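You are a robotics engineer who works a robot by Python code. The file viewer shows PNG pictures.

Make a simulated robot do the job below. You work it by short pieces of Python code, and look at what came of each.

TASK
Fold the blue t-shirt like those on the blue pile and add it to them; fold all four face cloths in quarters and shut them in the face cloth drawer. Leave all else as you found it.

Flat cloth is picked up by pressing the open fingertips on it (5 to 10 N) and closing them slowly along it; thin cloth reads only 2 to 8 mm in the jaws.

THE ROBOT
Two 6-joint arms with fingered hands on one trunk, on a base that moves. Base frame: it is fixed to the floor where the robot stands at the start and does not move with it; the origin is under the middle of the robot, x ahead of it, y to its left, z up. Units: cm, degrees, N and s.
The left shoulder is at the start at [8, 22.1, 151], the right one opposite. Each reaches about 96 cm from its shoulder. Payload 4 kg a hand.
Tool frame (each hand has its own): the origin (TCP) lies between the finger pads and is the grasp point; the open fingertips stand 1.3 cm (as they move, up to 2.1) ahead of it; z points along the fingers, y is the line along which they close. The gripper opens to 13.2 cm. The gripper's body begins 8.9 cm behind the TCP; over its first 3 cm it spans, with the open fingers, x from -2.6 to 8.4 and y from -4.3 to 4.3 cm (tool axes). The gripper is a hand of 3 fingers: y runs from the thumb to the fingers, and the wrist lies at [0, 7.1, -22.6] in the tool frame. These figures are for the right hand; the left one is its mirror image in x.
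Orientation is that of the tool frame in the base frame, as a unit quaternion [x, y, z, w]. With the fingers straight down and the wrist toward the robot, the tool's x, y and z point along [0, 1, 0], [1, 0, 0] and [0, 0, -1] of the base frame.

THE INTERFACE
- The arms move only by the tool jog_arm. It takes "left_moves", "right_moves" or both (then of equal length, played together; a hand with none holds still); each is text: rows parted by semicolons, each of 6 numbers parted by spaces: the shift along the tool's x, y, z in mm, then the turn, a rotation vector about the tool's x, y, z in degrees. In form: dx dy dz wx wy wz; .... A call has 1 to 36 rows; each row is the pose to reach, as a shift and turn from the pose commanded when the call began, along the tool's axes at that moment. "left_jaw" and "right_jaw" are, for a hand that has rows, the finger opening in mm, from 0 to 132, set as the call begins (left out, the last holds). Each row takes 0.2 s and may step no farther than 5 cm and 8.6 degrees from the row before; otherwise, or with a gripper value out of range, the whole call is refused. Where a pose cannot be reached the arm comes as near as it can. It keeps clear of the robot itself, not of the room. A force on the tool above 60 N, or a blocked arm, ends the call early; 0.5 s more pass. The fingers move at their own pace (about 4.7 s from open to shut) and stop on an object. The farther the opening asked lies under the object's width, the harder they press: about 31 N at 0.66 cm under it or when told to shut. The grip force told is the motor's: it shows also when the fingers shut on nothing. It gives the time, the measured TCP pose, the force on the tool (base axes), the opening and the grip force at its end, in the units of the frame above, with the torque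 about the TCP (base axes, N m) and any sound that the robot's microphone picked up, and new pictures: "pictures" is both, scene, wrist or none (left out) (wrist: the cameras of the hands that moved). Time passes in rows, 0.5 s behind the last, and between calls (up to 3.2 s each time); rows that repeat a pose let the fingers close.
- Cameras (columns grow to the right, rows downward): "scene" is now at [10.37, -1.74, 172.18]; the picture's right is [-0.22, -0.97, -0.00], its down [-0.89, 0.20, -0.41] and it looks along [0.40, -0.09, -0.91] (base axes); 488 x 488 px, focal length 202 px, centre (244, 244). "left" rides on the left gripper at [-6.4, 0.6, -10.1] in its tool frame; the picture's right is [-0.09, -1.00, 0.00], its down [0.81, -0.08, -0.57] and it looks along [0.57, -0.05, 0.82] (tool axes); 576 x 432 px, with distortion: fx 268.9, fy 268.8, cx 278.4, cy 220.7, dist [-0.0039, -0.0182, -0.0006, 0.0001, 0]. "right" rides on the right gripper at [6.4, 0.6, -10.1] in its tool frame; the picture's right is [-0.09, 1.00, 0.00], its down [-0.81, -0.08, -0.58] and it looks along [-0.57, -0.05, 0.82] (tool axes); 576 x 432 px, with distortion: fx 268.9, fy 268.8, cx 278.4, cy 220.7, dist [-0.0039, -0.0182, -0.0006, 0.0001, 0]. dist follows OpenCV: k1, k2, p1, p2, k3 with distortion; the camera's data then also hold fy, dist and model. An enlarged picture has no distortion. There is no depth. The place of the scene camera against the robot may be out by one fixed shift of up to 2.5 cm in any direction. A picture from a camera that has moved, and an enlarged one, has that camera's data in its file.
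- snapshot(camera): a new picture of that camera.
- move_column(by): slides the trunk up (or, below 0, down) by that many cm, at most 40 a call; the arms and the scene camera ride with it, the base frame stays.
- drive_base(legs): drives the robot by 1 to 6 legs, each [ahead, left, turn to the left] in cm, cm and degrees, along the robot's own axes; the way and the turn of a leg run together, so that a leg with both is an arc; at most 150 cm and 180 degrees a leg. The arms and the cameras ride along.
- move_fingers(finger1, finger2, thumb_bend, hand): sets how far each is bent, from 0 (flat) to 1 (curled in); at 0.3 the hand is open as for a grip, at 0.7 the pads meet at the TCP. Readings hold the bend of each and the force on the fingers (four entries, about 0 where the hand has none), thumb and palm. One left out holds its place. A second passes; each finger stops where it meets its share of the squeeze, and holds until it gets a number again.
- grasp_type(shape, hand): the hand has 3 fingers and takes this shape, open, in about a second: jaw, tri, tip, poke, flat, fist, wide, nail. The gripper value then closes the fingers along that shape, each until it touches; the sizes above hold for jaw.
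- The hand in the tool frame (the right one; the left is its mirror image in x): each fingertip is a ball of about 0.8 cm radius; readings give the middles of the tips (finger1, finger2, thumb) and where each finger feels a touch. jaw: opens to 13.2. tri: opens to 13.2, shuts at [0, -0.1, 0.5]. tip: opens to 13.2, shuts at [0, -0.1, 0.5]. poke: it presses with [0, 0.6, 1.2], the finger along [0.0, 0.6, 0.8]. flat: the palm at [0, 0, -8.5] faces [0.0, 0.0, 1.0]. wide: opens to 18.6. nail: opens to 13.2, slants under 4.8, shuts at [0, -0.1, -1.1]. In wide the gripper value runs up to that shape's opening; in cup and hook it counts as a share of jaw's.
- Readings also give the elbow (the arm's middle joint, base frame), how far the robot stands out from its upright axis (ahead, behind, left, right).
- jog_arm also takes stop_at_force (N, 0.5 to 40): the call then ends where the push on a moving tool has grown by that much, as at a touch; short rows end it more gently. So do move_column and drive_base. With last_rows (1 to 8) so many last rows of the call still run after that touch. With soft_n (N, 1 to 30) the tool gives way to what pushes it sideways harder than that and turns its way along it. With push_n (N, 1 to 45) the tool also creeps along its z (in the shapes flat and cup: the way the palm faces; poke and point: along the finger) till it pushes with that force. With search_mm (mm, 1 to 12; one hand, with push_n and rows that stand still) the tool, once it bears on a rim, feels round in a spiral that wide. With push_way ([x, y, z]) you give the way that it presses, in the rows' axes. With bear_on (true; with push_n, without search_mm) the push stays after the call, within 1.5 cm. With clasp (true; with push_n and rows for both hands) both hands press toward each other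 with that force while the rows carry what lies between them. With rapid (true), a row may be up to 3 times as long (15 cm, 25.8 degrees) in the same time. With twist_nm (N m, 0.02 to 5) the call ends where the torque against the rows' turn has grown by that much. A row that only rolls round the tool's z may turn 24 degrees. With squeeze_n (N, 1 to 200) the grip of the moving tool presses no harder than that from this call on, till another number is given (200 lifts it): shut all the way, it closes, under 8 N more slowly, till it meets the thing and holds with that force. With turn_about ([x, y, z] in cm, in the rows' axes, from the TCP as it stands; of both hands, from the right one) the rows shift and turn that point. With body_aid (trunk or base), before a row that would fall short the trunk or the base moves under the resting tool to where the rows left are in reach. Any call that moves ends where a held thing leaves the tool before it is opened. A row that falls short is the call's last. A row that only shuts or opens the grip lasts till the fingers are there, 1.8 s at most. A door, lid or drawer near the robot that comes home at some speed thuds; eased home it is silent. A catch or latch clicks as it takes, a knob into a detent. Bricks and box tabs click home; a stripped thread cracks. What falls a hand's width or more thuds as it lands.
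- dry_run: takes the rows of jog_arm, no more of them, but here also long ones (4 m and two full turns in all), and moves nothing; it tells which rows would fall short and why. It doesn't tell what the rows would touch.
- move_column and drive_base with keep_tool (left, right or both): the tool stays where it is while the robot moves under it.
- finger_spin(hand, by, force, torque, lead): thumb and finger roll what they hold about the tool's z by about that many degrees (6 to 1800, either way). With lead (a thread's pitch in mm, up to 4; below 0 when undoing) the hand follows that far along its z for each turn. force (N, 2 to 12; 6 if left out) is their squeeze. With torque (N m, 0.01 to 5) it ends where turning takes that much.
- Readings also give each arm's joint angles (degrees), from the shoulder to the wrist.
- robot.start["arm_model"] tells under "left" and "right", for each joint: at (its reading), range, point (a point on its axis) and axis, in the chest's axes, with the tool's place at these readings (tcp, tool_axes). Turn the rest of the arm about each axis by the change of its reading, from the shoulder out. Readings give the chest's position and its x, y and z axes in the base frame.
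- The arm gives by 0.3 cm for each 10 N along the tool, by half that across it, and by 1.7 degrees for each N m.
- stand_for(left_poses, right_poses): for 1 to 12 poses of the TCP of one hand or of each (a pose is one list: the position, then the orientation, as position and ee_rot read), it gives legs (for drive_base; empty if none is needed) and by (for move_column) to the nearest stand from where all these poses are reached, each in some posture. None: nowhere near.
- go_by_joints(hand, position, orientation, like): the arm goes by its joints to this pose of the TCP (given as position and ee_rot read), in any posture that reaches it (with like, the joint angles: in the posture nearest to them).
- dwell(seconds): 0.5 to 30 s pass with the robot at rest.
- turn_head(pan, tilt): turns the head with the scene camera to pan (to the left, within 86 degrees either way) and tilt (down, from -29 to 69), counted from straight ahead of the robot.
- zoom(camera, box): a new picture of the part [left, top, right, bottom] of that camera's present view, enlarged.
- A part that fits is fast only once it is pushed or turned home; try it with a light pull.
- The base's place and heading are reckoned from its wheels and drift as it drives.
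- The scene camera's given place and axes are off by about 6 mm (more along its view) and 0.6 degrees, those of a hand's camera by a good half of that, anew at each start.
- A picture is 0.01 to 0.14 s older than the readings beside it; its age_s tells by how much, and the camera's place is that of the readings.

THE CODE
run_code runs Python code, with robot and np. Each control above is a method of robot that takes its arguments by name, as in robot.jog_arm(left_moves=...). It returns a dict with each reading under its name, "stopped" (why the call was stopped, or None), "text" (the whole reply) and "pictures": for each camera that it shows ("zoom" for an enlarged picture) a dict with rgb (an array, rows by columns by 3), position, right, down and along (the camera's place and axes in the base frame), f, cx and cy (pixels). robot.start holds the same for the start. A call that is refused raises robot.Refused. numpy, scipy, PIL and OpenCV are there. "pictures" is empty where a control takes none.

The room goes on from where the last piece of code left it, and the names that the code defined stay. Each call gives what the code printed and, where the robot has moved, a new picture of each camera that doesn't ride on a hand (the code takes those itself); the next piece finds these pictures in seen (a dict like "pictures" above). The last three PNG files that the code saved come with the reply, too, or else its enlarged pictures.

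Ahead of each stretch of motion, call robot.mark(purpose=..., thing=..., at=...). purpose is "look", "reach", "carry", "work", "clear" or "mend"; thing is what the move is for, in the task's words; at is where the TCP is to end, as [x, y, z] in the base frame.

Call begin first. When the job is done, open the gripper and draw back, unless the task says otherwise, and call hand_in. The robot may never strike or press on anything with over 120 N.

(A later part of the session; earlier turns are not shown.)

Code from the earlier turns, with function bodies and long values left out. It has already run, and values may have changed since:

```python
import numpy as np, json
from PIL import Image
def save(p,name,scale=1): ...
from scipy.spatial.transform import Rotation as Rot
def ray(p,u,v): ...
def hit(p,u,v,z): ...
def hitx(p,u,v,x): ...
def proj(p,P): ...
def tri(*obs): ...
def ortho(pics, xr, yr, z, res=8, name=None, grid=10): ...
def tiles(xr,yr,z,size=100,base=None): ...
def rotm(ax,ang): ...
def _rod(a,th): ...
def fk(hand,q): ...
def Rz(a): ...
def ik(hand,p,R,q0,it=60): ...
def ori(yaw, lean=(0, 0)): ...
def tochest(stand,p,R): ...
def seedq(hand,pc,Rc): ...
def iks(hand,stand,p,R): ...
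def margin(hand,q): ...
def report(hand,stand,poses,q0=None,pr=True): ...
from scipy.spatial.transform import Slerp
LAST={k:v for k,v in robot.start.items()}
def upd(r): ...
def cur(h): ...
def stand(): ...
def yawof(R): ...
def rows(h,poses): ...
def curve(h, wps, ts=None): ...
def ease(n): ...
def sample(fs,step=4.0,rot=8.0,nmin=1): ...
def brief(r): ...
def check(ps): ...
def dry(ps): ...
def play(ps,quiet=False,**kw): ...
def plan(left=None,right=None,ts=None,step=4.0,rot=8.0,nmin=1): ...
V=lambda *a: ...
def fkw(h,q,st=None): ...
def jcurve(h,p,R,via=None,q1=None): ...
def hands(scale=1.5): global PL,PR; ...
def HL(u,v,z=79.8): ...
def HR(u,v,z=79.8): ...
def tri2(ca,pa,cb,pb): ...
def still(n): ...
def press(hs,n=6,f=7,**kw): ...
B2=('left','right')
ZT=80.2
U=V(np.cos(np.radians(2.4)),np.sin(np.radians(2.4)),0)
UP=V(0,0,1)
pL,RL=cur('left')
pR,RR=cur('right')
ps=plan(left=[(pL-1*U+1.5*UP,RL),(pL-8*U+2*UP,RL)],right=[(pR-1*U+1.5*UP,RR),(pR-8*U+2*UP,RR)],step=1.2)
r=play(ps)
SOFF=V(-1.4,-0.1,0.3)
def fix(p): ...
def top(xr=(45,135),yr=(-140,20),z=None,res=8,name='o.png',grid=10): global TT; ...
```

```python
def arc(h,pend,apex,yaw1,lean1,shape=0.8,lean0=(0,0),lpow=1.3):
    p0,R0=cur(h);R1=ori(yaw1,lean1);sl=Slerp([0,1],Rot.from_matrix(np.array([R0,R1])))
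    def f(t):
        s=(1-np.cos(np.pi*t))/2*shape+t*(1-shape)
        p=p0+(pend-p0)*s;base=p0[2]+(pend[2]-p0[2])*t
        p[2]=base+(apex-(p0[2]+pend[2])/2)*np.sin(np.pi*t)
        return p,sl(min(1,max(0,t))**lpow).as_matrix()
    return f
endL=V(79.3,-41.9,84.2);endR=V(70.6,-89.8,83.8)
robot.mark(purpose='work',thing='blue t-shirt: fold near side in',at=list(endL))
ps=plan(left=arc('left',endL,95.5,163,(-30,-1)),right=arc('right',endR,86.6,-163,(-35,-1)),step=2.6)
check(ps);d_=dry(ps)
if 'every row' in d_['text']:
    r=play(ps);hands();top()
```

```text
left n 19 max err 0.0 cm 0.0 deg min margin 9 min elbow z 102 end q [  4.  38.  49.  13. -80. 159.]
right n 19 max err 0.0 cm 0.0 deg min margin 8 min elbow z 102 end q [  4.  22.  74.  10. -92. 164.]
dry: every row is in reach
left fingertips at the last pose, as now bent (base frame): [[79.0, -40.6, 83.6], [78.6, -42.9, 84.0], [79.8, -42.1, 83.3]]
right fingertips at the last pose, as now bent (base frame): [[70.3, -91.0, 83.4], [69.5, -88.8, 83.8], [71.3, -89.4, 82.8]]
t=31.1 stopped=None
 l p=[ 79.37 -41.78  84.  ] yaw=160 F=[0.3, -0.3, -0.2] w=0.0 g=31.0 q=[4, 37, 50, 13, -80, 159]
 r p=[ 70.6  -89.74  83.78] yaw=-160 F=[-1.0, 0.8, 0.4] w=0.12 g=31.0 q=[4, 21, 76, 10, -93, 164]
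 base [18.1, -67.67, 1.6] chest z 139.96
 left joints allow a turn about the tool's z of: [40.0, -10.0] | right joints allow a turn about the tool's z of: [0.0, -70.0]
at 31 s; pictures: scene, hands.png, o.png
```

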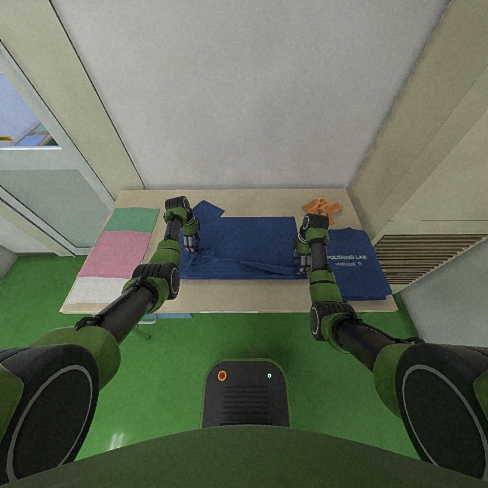

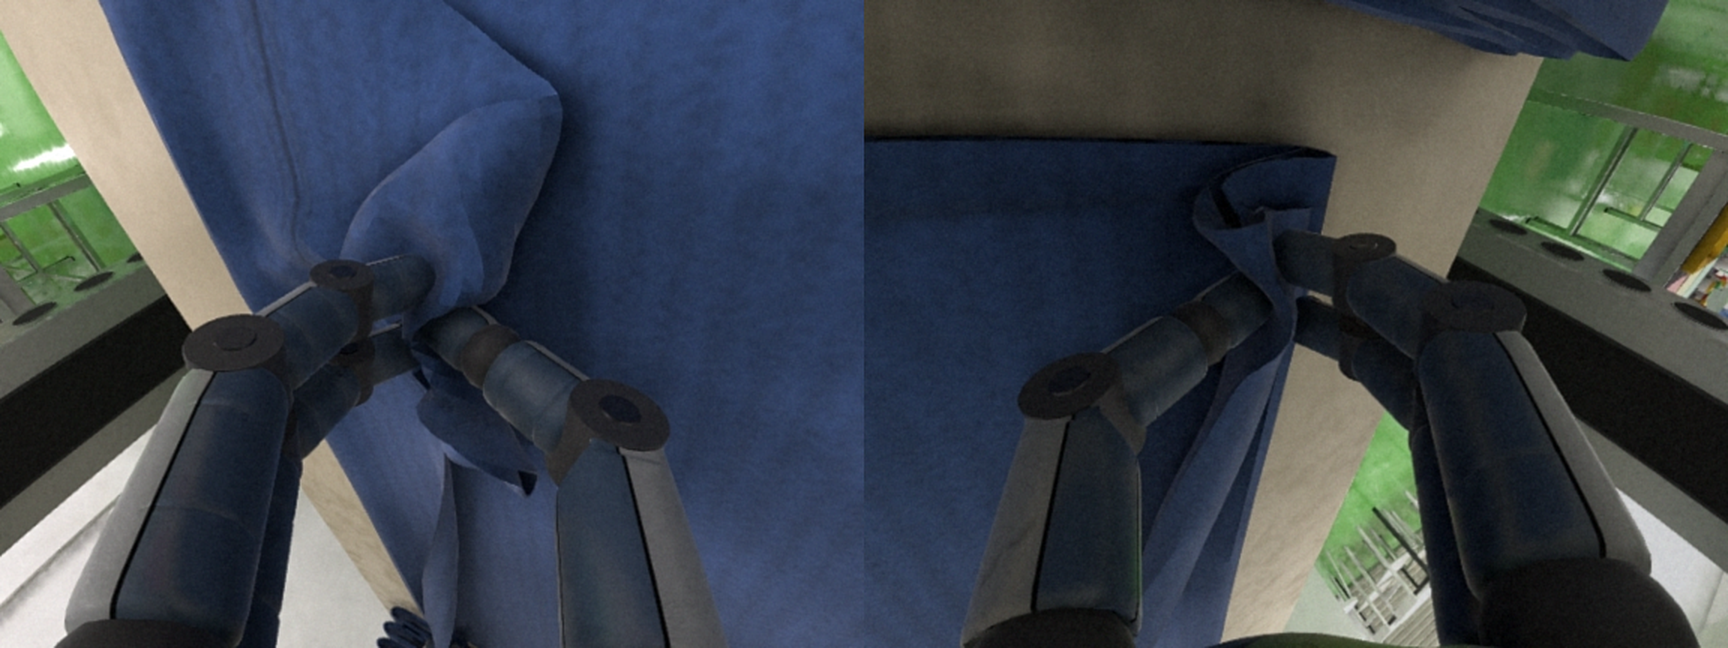

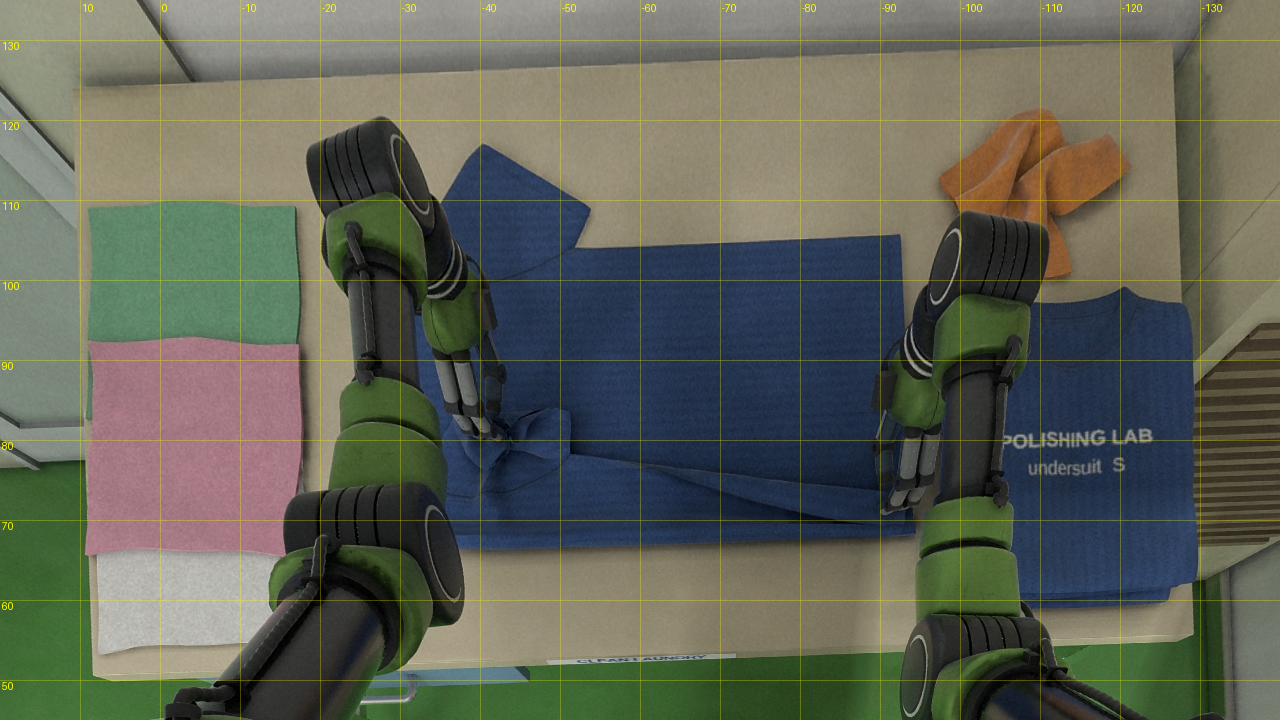

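```python
print('fold edge',HL(102,0,80.6),HL(250,310,80.6),HR(1335,155,80.6),HR(1225,640,80.6))
robot.mark(purpose='clear',thing='blue t-shirt near side',at=list(endL+V(1.5,0,0)))
pL,RL=cur('left');pR,RR=cur('right')
ps=plan(left=[(pL+V(1.0,0,-0.3),ori(163,(-15,0)))],right=[(pR+V(1.0,0,-0.3),ori(-163,(-18,0)))],nmin=8)
check(ps);r=play(ps,left_jaw=45,right_jaw=45)
hands();top(xr=(55,120),yr=(-105,-15),res=12);
```

```text
fold edge [ 65.51 -31.09  80.6 ] [ 64.42 -46.07  80.6 ] [ 67.   -93.62  80.6 ] [ 65.03 -47.51  80.6 ]
left n 8 max err 0.0 cm 0.0 deg min margin 13 min elbow z 108 end q [  4.  27.  68.  14. -73. 157.]
right n 8 max err 0.0 cm 0.0 deg min margin 8 min elbow z 104 end q [  5.  12.  90.  12. -81. 162.]
t=33.1 stopped=None
 l p=[ 80.31 -41.79  83.69] yaw=163 F=[0.0, -0.5, -0.6] w=4.6 g=0.0 q=[4, 26, 69, 14, -73, 158]
 r p=[ 71.56 -89.74  83.42] yaw=-162 F=[-0.1, -0.2, 0.3] w=4.58 g=0.2 q=[5, 12, 90, 12, -82, 162]
 base [18.1, -67.67, 1.6] chest z 139.96
 left joints allow a turn about the tool's z of: [80.0, -10.0] | right joints allow a turn about the tool's z of: [10.0, -80.0]
at 33 s; pictures: scene, hands.png, o.png
```

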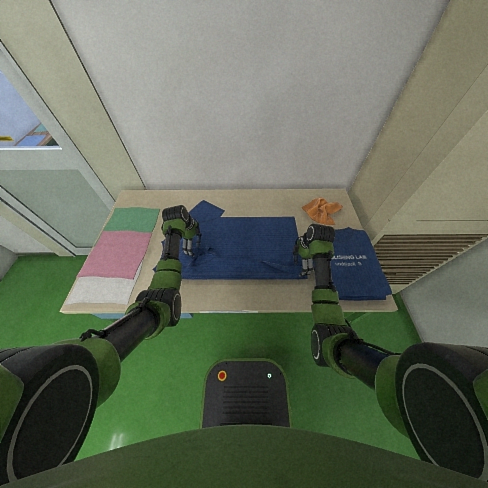

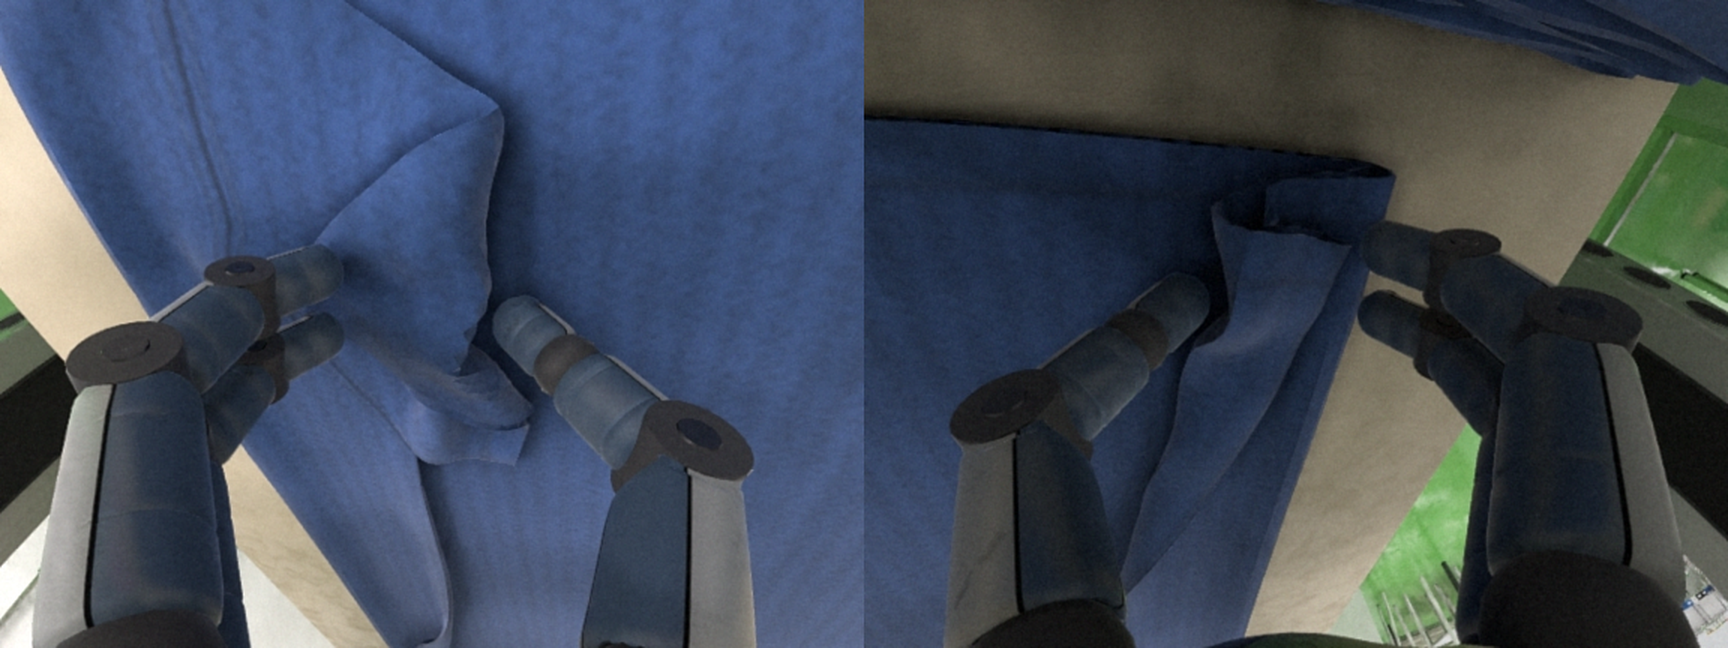

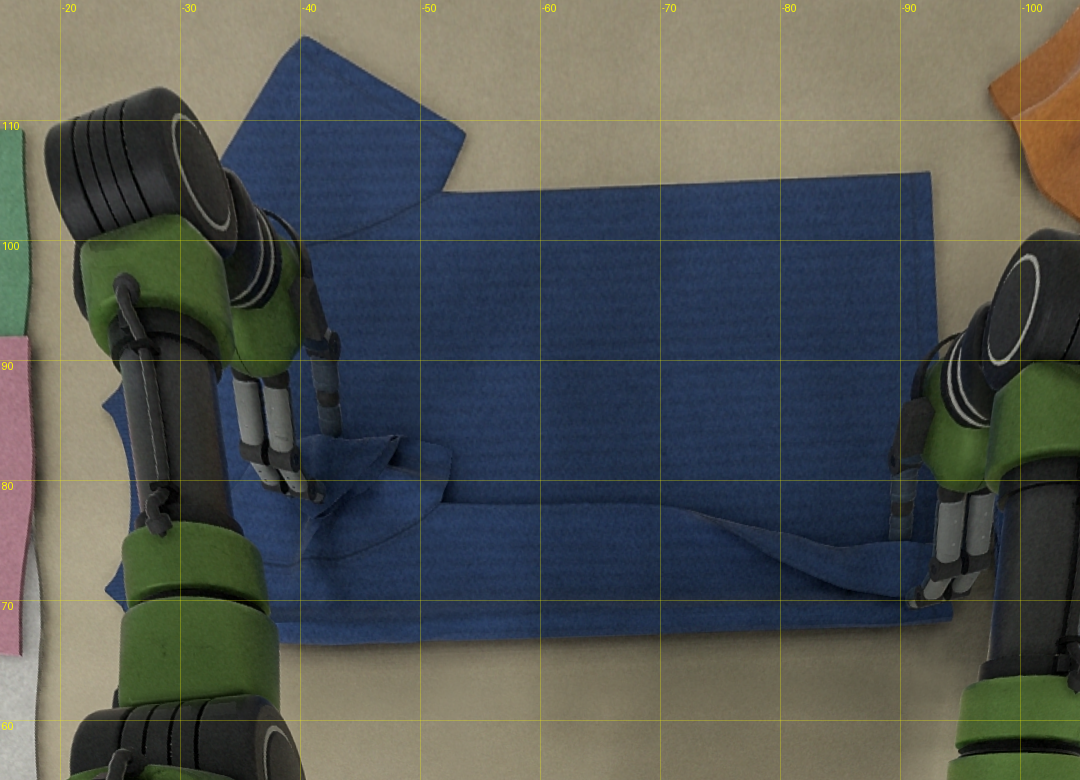

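```python
print('L tip',HL(320,240,81.3),'fold a',HL(502,110,81.3),'fold b',HL(465,372,81.3),HL(530,420,81))
print('R tip',HR(1350,243,81.3),'loop',HR(1215,205,81.3),HR(1185,360,81.3),'edge',HR(1290,350,81.3))
for h in B2:
    p,R=cur(h);print(h,[p+R@np.array(t) for t in LAST[h+'_fingertips']])
zz=robot.zoom(camera='left',box=[150,40,390,320]);zz=robot.zoom(camera='right',box=[180,80,380,280])
```

```text
L tip [ 76.45 -40.02  81.3 ] fold a [ 83.   -37.01  81.3 ] fold b [ 80.78 -46.1   81.3 ] [ 83.16 -49.08  81.  ]
R tip [ 68.63 -91.23  81.3 ] loop [ 73.39 -92.11  81.3 ] [ 73.85 -86.31  81.3 ] edge [ 69.78 -86.57  81.3 ]
left [array([ 77.6 , -39.73,  83.9 ]), array([ 76.98, -42.  ,  84.02]), array([ 83.16, -42.71,  82.45])]
right [array([ 68.88, -91.8 ,  83.79]), array([ 68.35, -89.56,  84.02]), array([ 74.35, -88.77,  82.08])]
at 33 s; pictures: 115_zoom.png, 116_zoom.png
```

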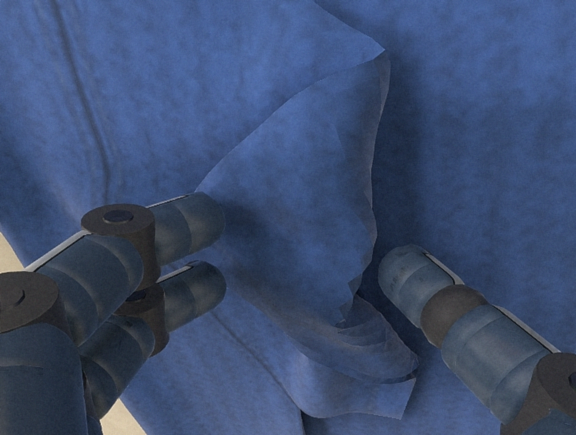

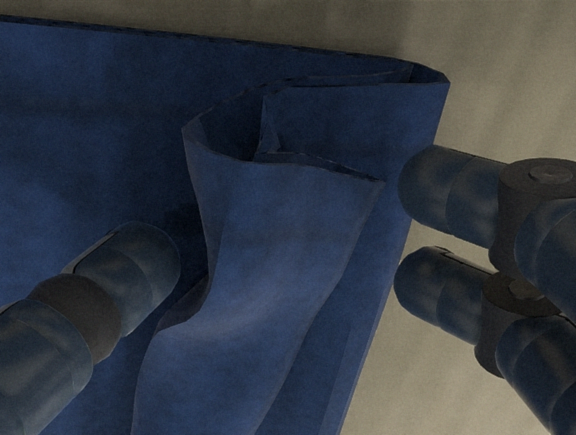

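```python
def tipmid(h,which='f'):
    t=np.array(LAST[h+'_fingertips']);return (t[0]+t[1])/2 if which=='f' else t[2]
def byf(h,p,R,which='f'): return (np.array(p,float)-R@tipmid(h,which),R)
RL=ori(165,(8,0));RR=ori(-165,(8,0))
robot.mark(purpose='work',thing='blue t-shirt: brush the near flap flat',at=[93,-44,82.6])
ps=plan(left=[byf('left',(76.3,-40.6,81.8),RL),byf('left',(78,-40.9,81.65),RL),byf('left',(90,-43,81.6),RL)],
        right=[byf('right',(69.0,-90.2,81.8),RR),byf('right',(70.2,-90.2,81.65),RR),byf('right',(79.5,-89.8,81.6),RR)],ts=[.3,.4,1],step=1.5,rot=7)
check(ps);r=play(ps)
hands();top(xr=(55,120),yr=(-105,-15),res=12);
```

```text
left n 17 max err 0.0 cm 0.0 deg min margin 15 min elbow z 104 end q [  2.  34.  51.  19. -39. 151.]
right n 17 max err 0.0 cm 0.0 deg min margin 10 min elbow z 102 end q [  3.  12.  84.  14. -50. 158.]
t=36.9 stopped=None
 l p=[ 92.87 -43.82  82.55] yaw=165 F=[-0.9, 0.1, 1.1] w=4.58 g=0.1 q=[1, 34, 51, 18, -40, 152]
 r p=[ 82.37 -89.03  82.51] yaw=-165 F=[-0.7, -0.6, 0.1] w=4.58 g=0.0 q=[4, 12, 85, 14, -50, 158]
 base [18.1, -67.67, 1.6] chest z 139.96
 left joints allow a turn about the tool's z of: [50.0, -10.0] | right joints allow a turn about the tool's z of: [10.0, -140.0]
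at 37 s; pictures: scene, hands.png, o.png
```

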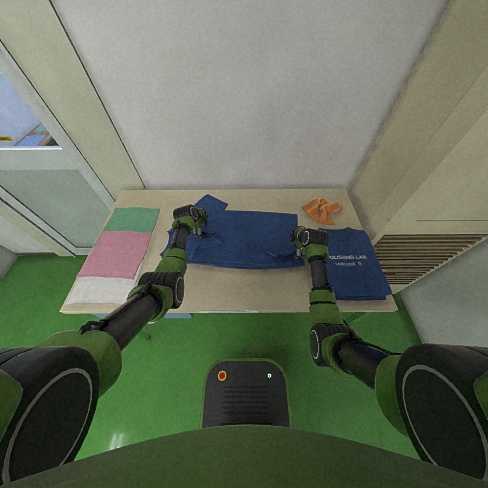

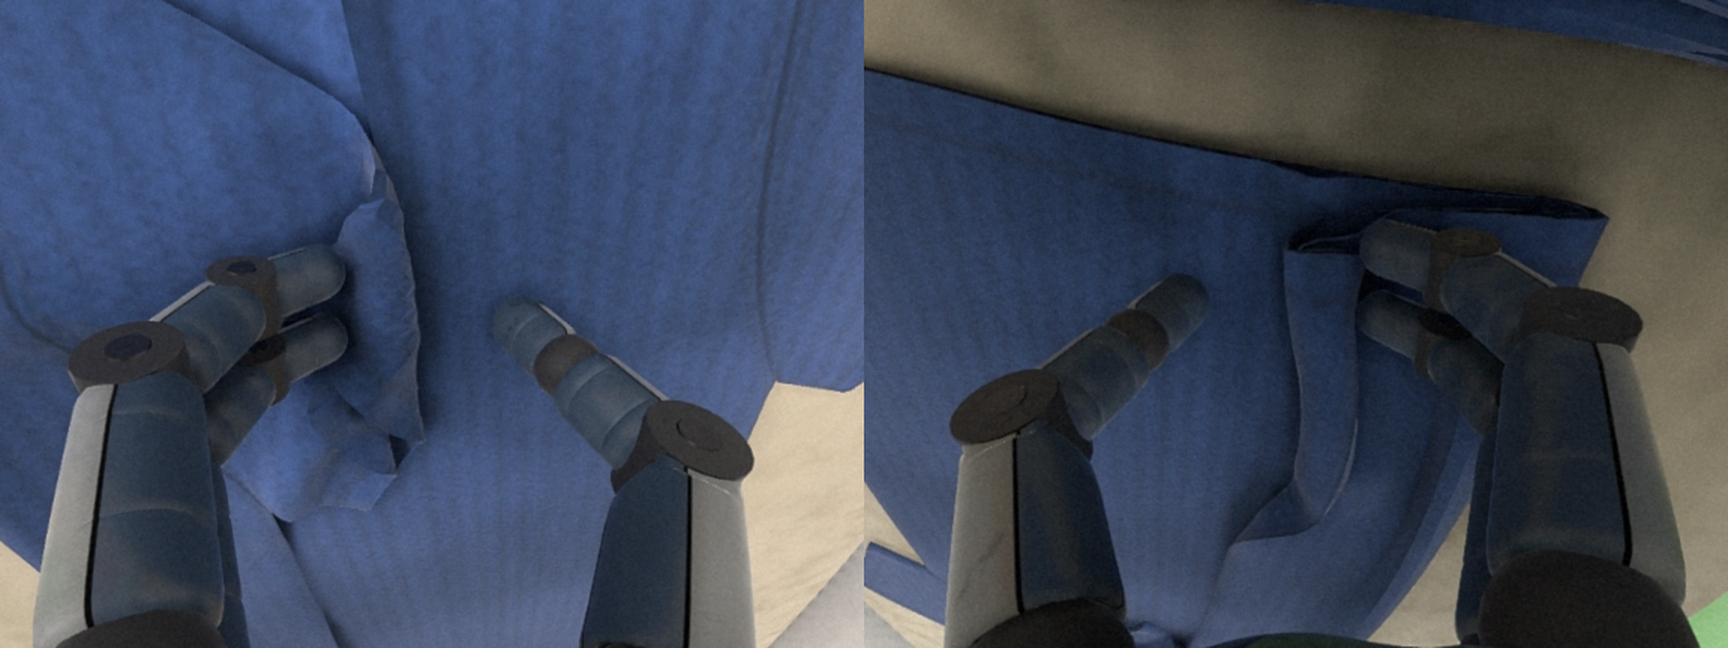

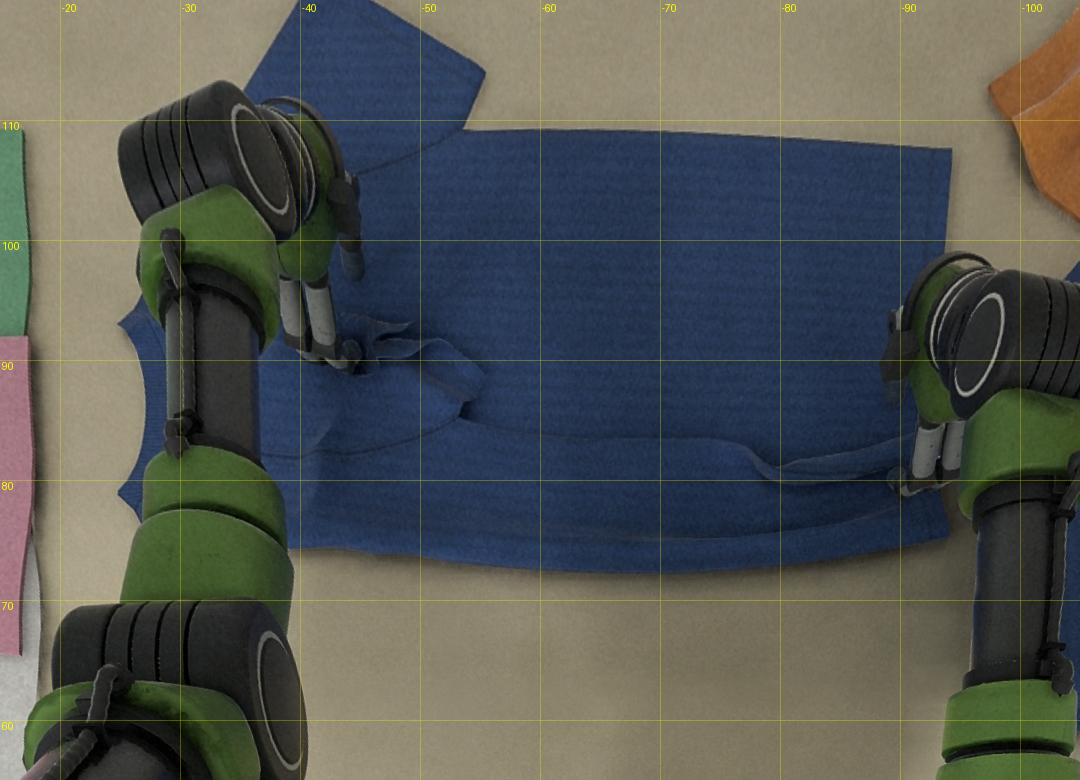

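```python
zz=robot.zoom(camera='right',box=[260,80,520,260])
robot.mark(purpose='mend',thing='blue t-shirt near flap',at=[88,-40,91])
pL,RL=cur('left');pR,RR=cur('right')
ps=plan(left=[(pL+V(0,0,3),RL),(V(89,-40,90),ori(165))],right=[(pR+V(0,0,3),RR),(V(80,-92,90),ori(-165))],step=2.5)
check(ps);r=play(ps)
save(zz['pictures']['zoom'],'z.png',1.5)
hands();top(xr=(60,125),yr=(-105,-15),res=12);
```

```text
left n 6 max err 0.0 cm 0.0 deg min margin 16 min elbow z 110 end q [  5.  32.  69.  16. -63. 156.]
right n 6 max err 0.0 cm 0.0 deg min margin 12 min elbow z 104 end q [  7.  15.  95.  14. -72. 160.]
t=38.8 stopped=None
 l p=[ 88.96 -39.95  89.99] yaw=165 F=[0.1, -0.8, 0.2] w=4.55 g=0.1 q=[5, 31, 70, 16, -64, 156]
 r p=[ 80.05 -92.01  90.04] yaw=-165 F=[0.3, -0.3, 0.0] w=4.58 g=0.0 q=[7, 15, 95, 14, -72, 160]
 base [18.1, -67.67, 1.6] chest z 139.96
 left joints allow a turn about the tool's z of: [90.0, -10.0] | right joints allow a turn about the tool's z of: [10.0, -90.0]
at 39 s; pictures: scene, z.png, hands.png, o.png
```

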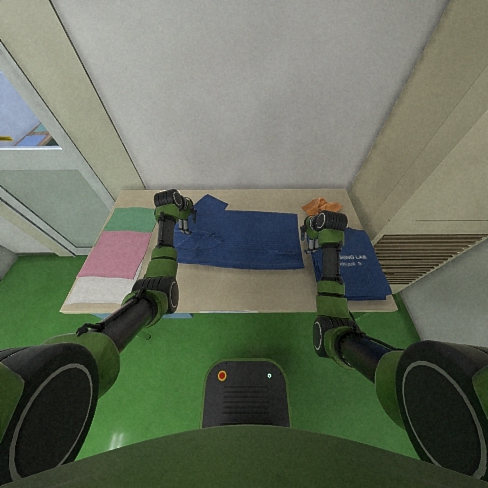

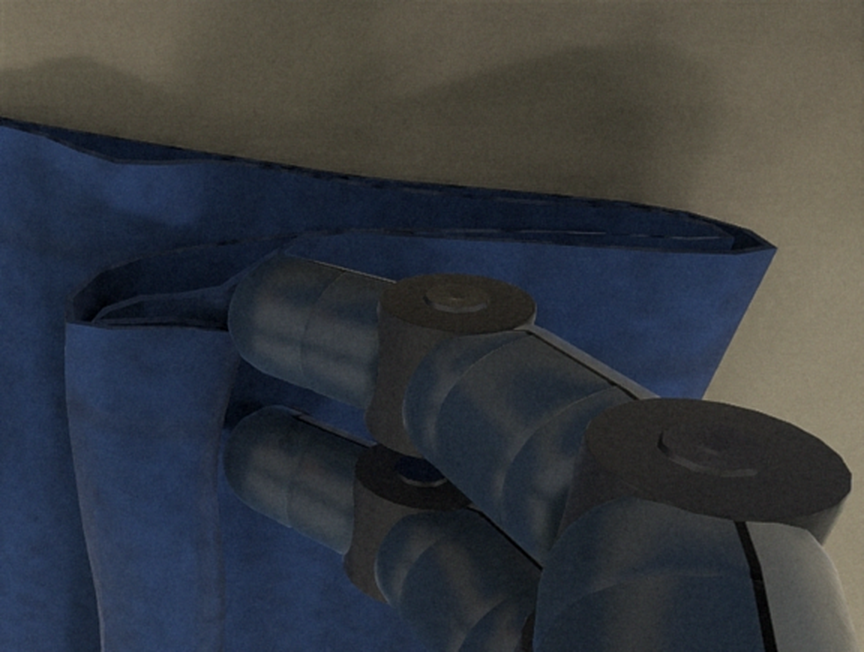

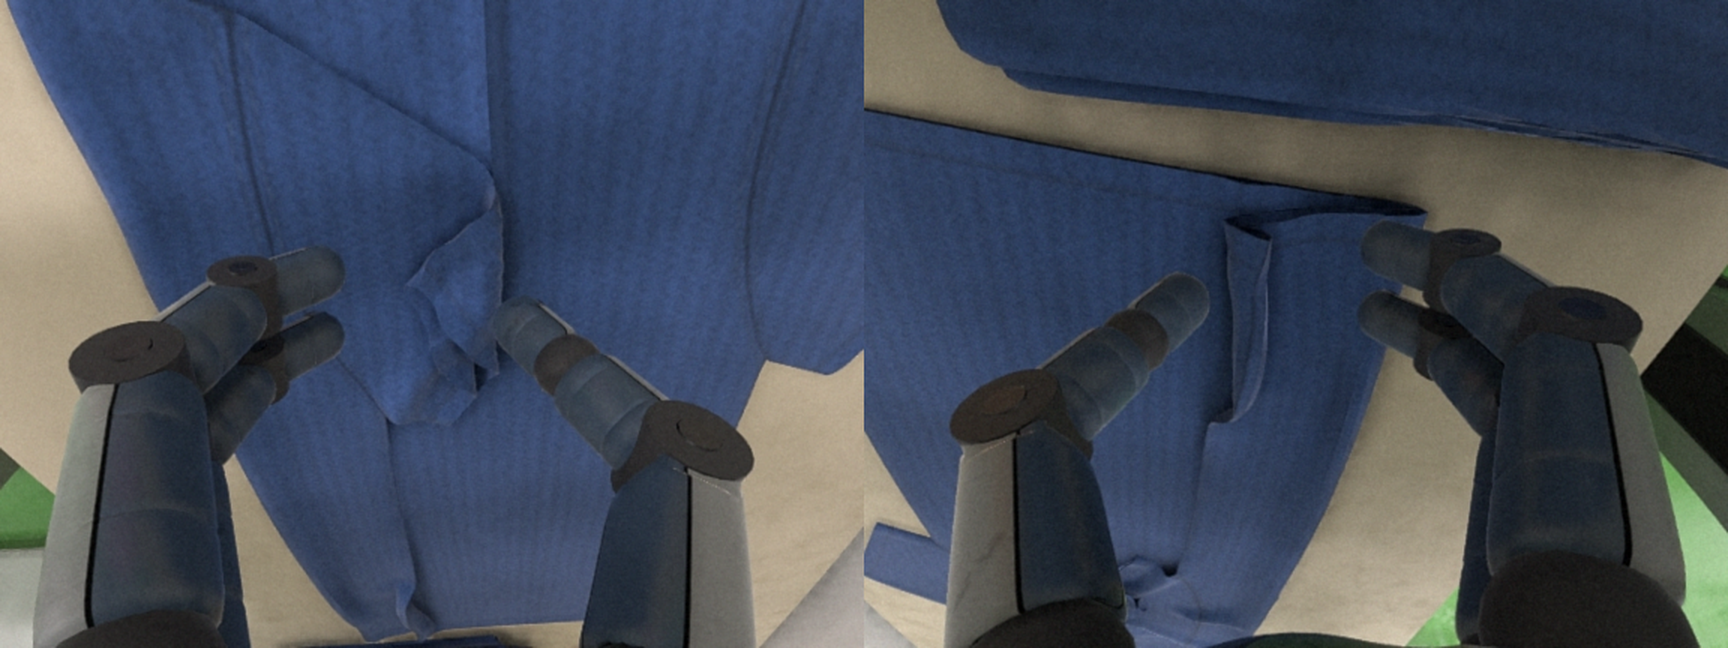

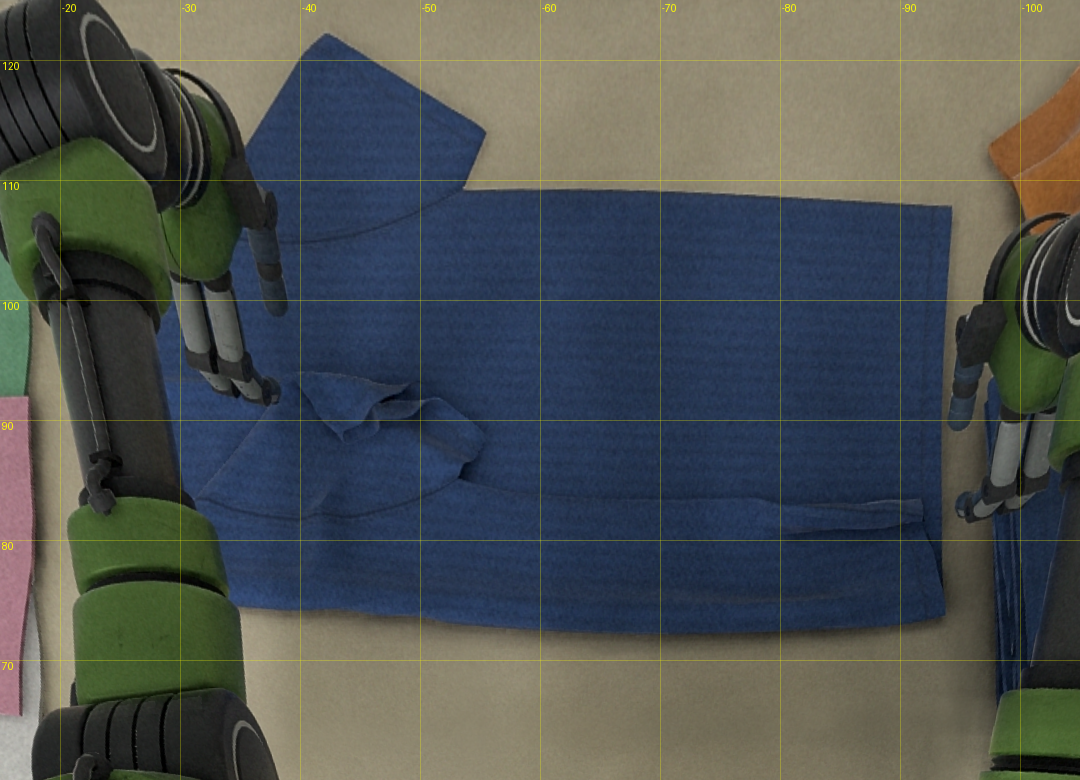

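```python
for z_ in (80.8,81.4):
    print(z_,'R roll',HR(1226,222,z_),HR(1272,237,z_),HR(1232,310,z_),HR(1267,310,z_))
    print(z_,'L bunch',HL(407,282,z_),HL(500,200,z_),HL(502,300,z_),HL(495,375,z_),HL(440,330,z_))
def ray_o(x,y):
    c=TT[0]['position'];d=V(x,y,ZT)-c;return c,d/np.linalg.norm(d)
def tri3(p,u,v,x,y):
    A=np.zeros((3,3));b=np.zeros(3)
    for o,d in (ray(p,u,v),ray_o(x,y)):
        M=np.eye(3)-np.outer(d,d);A+=M;b+=M@o
    return np.linalg.solve(A,b)
print(tri3(PR,(1226-864)/1.5,222/1.5,83.4,-91.6),tri3(PL,407/1.5,282/1.5,88.3,-43.6))
zz=robot.zoom(camera='left',box=[230,80,400,300]);zz=robot.zoom(camera='right',box=[200,100,400,300]);zz=robot.zoom(camera='scene',box=[150,200,230,280])
```

```text
80.8 R roll [ 82.67 -91.07  80.8 ] [ 80.32 -90.68  80.8 ] [ 81.89 -86.02  80.8 ] [ 79.94 -86.36  80.8 ]
80.8 L bunch [ 87.85 -43.55  80.8 ] [ 93.02 -39.97  80.8 ] [ 92.84 -45.56  80.8 ] [ 92.14 -51.04  80.8 ] [ 89.18 -46.98  80.8 ]
81.4 R roll [ 82.62 -91.29  81.4 ] [ 80.34 -90.92  81.4 ] [ 81.86 -86.41  81.4 ] [ 79.97 -86.73  81.4 ]
81.4 L bunch [ 87.92 -43.23  81.4 ] [ 92.92 -39.77  81.4 ] [ 92.76 -45.18  81.4 ] [ 92.08 -50.49  81.4 ] [ 89.2  -46.56  81.4 ]
[ 82.64 -91.27  81.35] [ 87.89 -43.68  80.67]
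at 39 s; pictures: 140_zoom.png, 141_zoom.png, 142_zoom.png
```

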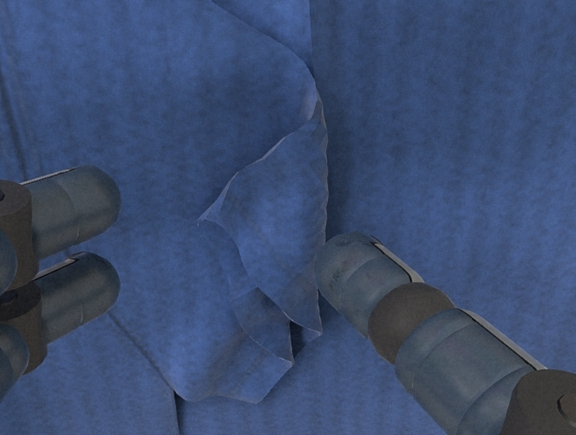

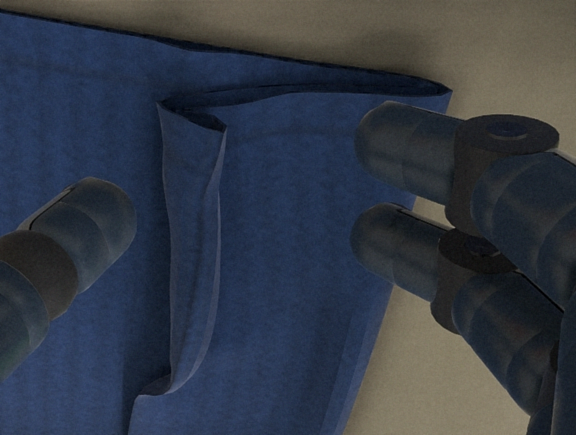

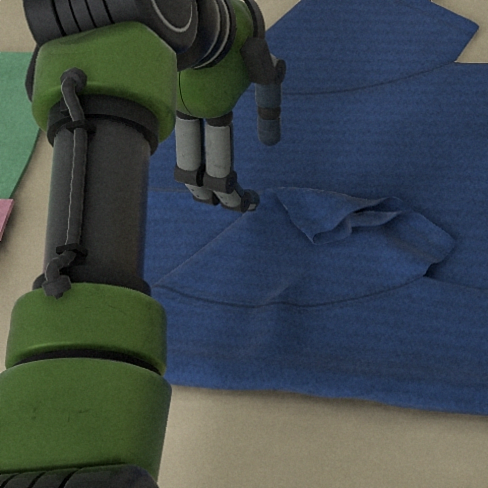

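```python
robot.mark(purpose='mend',thing='blue t-shirt near flap ends',at=[90.6,-43.3,81.9])
ps=plan(left=[(V(90.6,-43.3,84),ori(166)),(V(90.6,-43.3,81.95),ori(166))],right=[(V(81.4,-88.9,84),ori(-168)),(V(81.4,-88.9,81.9),ori(-168))],step=2)
check(ps);r=play(ps,left_jaw=54,right_jaw=40)
def close(hs,w=0,n=9,**kw):
    r=upd(robot.jog_arm(**{h+'_moves':still(n) for h in hs},**{h+'_jaw':w for h in hs},**kw));brief(r);return r
hands();Image.open('hands.png').save('before.png')
if max(r['left_force'][2],r['right_force'][2])<4:
    close(B2);hands()
```

```text
left n 7 max err 0.0 cm 0.0 deg min margin 15 min elbow z 110 end q [  2.  35.  49.  15. -47. 156.]
right n 7 max err 0.0 cm 0.0 deg min margin 7 min elbow z 105 end q [  3.  15.  80.  10. -57. 164.]
t=40.6 stopped=None
 l p=[ 90.67 -43.34  81.93] yaw=166 F=[-0.2, -0.7, 0.5] w=5.35 g=0.0 q=[2, 35, 49, 16, -47, 155]
 r p=[ 81.44 -88.84  81.95] yaw=-168 F=[0.1, -0.1, 1.3] w=3.85 g=0.1 q=[3, 15, 81, 10, -57, 164]
 base [18.1, -67.67, 1.6] chest z 139.96
 left joints allow a turn about the tool's z of: [50.0, -10.0] | right joints allow a turn about the tool's z of: [0.0, -340.0]
t=44.9 stopped=None
 l p=[ 90.66 -43.32  81.98] yaw=166 F=[-0.2, -0.5, 2.5] w=0.0 g=31.1 q=[2, 35, 49, 16, -47, 155]
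 r p=[ 81.4  -88.83  81.96] yaw=-168 F=[0.3, -0.1, 2.2] w=0.0 g=31.0 q=[3, 15, 81, 10, -57, 164]
 base [18.1, -67.67, 1.6] chest z 139.96
 left joints allow a turn about the tool's z of: [50.0, -10.0] | right joints allow a turn about the tool's z of: [0.0, -340.0]
at 45 s; pictures: scene, before.png, hands.png
```

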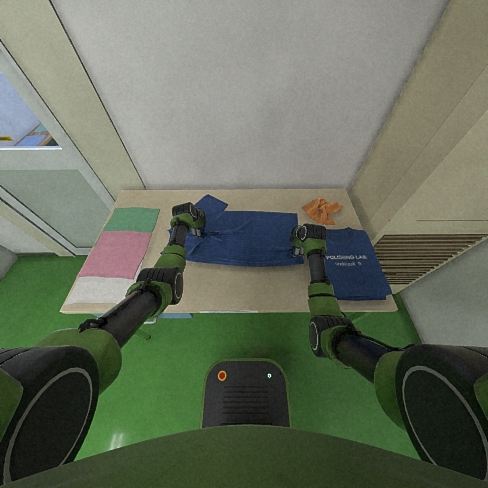

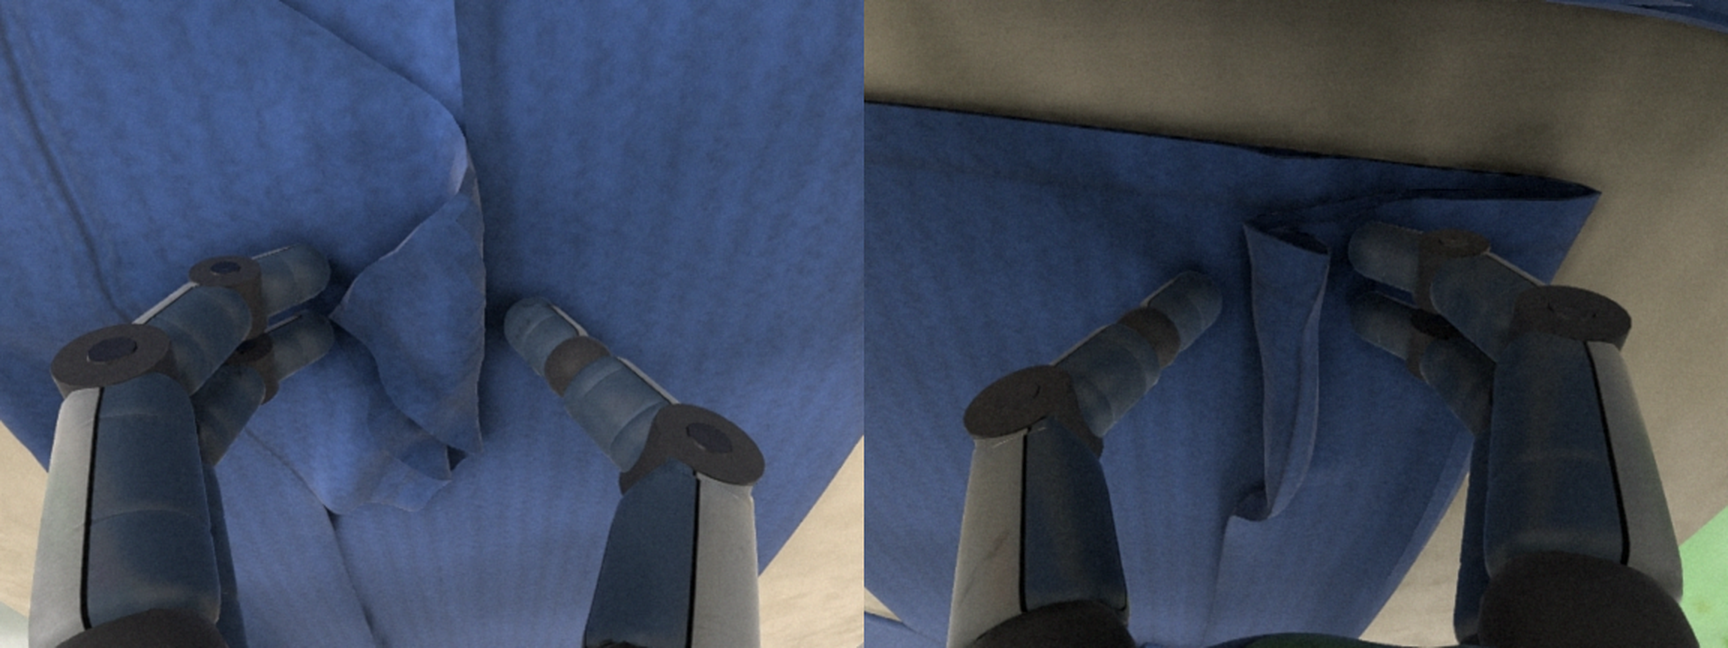

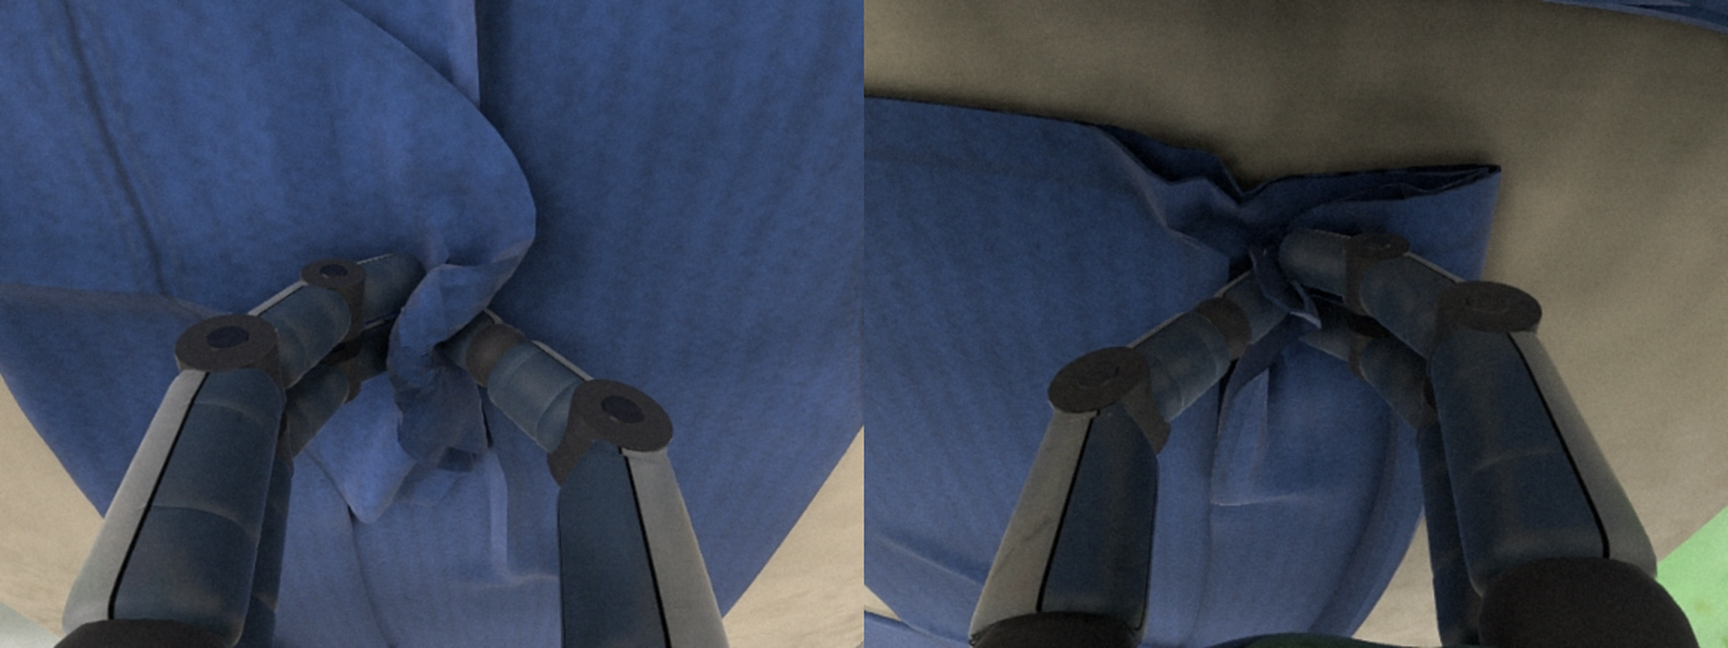

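```python
pL,RL=cur('left');pR,RR=cur('right')
robot.mark(purpose='mend',thing='blue t-shirt: unfold the near flap',at=[55,-43,83])
ps=plan(left=[(pL+V(-1,0,3),RL),(pL+V(-5,0,8),RL)],right=[(pR+V(-0.5,0,2),RR),(pR+V(-3,0,5),RR)],step=2)
check(ps);r=play(ps)
hands();top(xr=(60,125),yr=(-105,-15),res=12);
```

```text
left n 7 max err 0.0 cm 0.0 deg min margin 11 min elbow z 108 end q [  2.  25.  79.  13. -66. 161.]
right n 7 max err 0.0 cm 0.0 deg min margin 6 min elbow z 104 end q [  3.  11.  95.   9. -67. 166.]
t=47.4 stopped=None
 l p=[ 85.65 -43.36  89.86] yaw=166 F=[0.4, 0.0, -0.1] w=0.0 g=30.8 q=[2, 25, 79, 12, -66, 161]
 r p=[ 78.42 -88.82  86.9 ] yaw=-168 F=[0.1, 0.0, -0.2] w=0.0 g=31.3 q=[3, 11, 95, 9, -67, 166]
 base [18.1, -67.67, 1.6] chest z 139.96
 left joints allow a turn about the tool's z of: [130.0, -10.0] | right joints allow a turn about the tool's z of: [0.0, -100.0]
at 51 s; pictures: scene, hands.png, o.png
```

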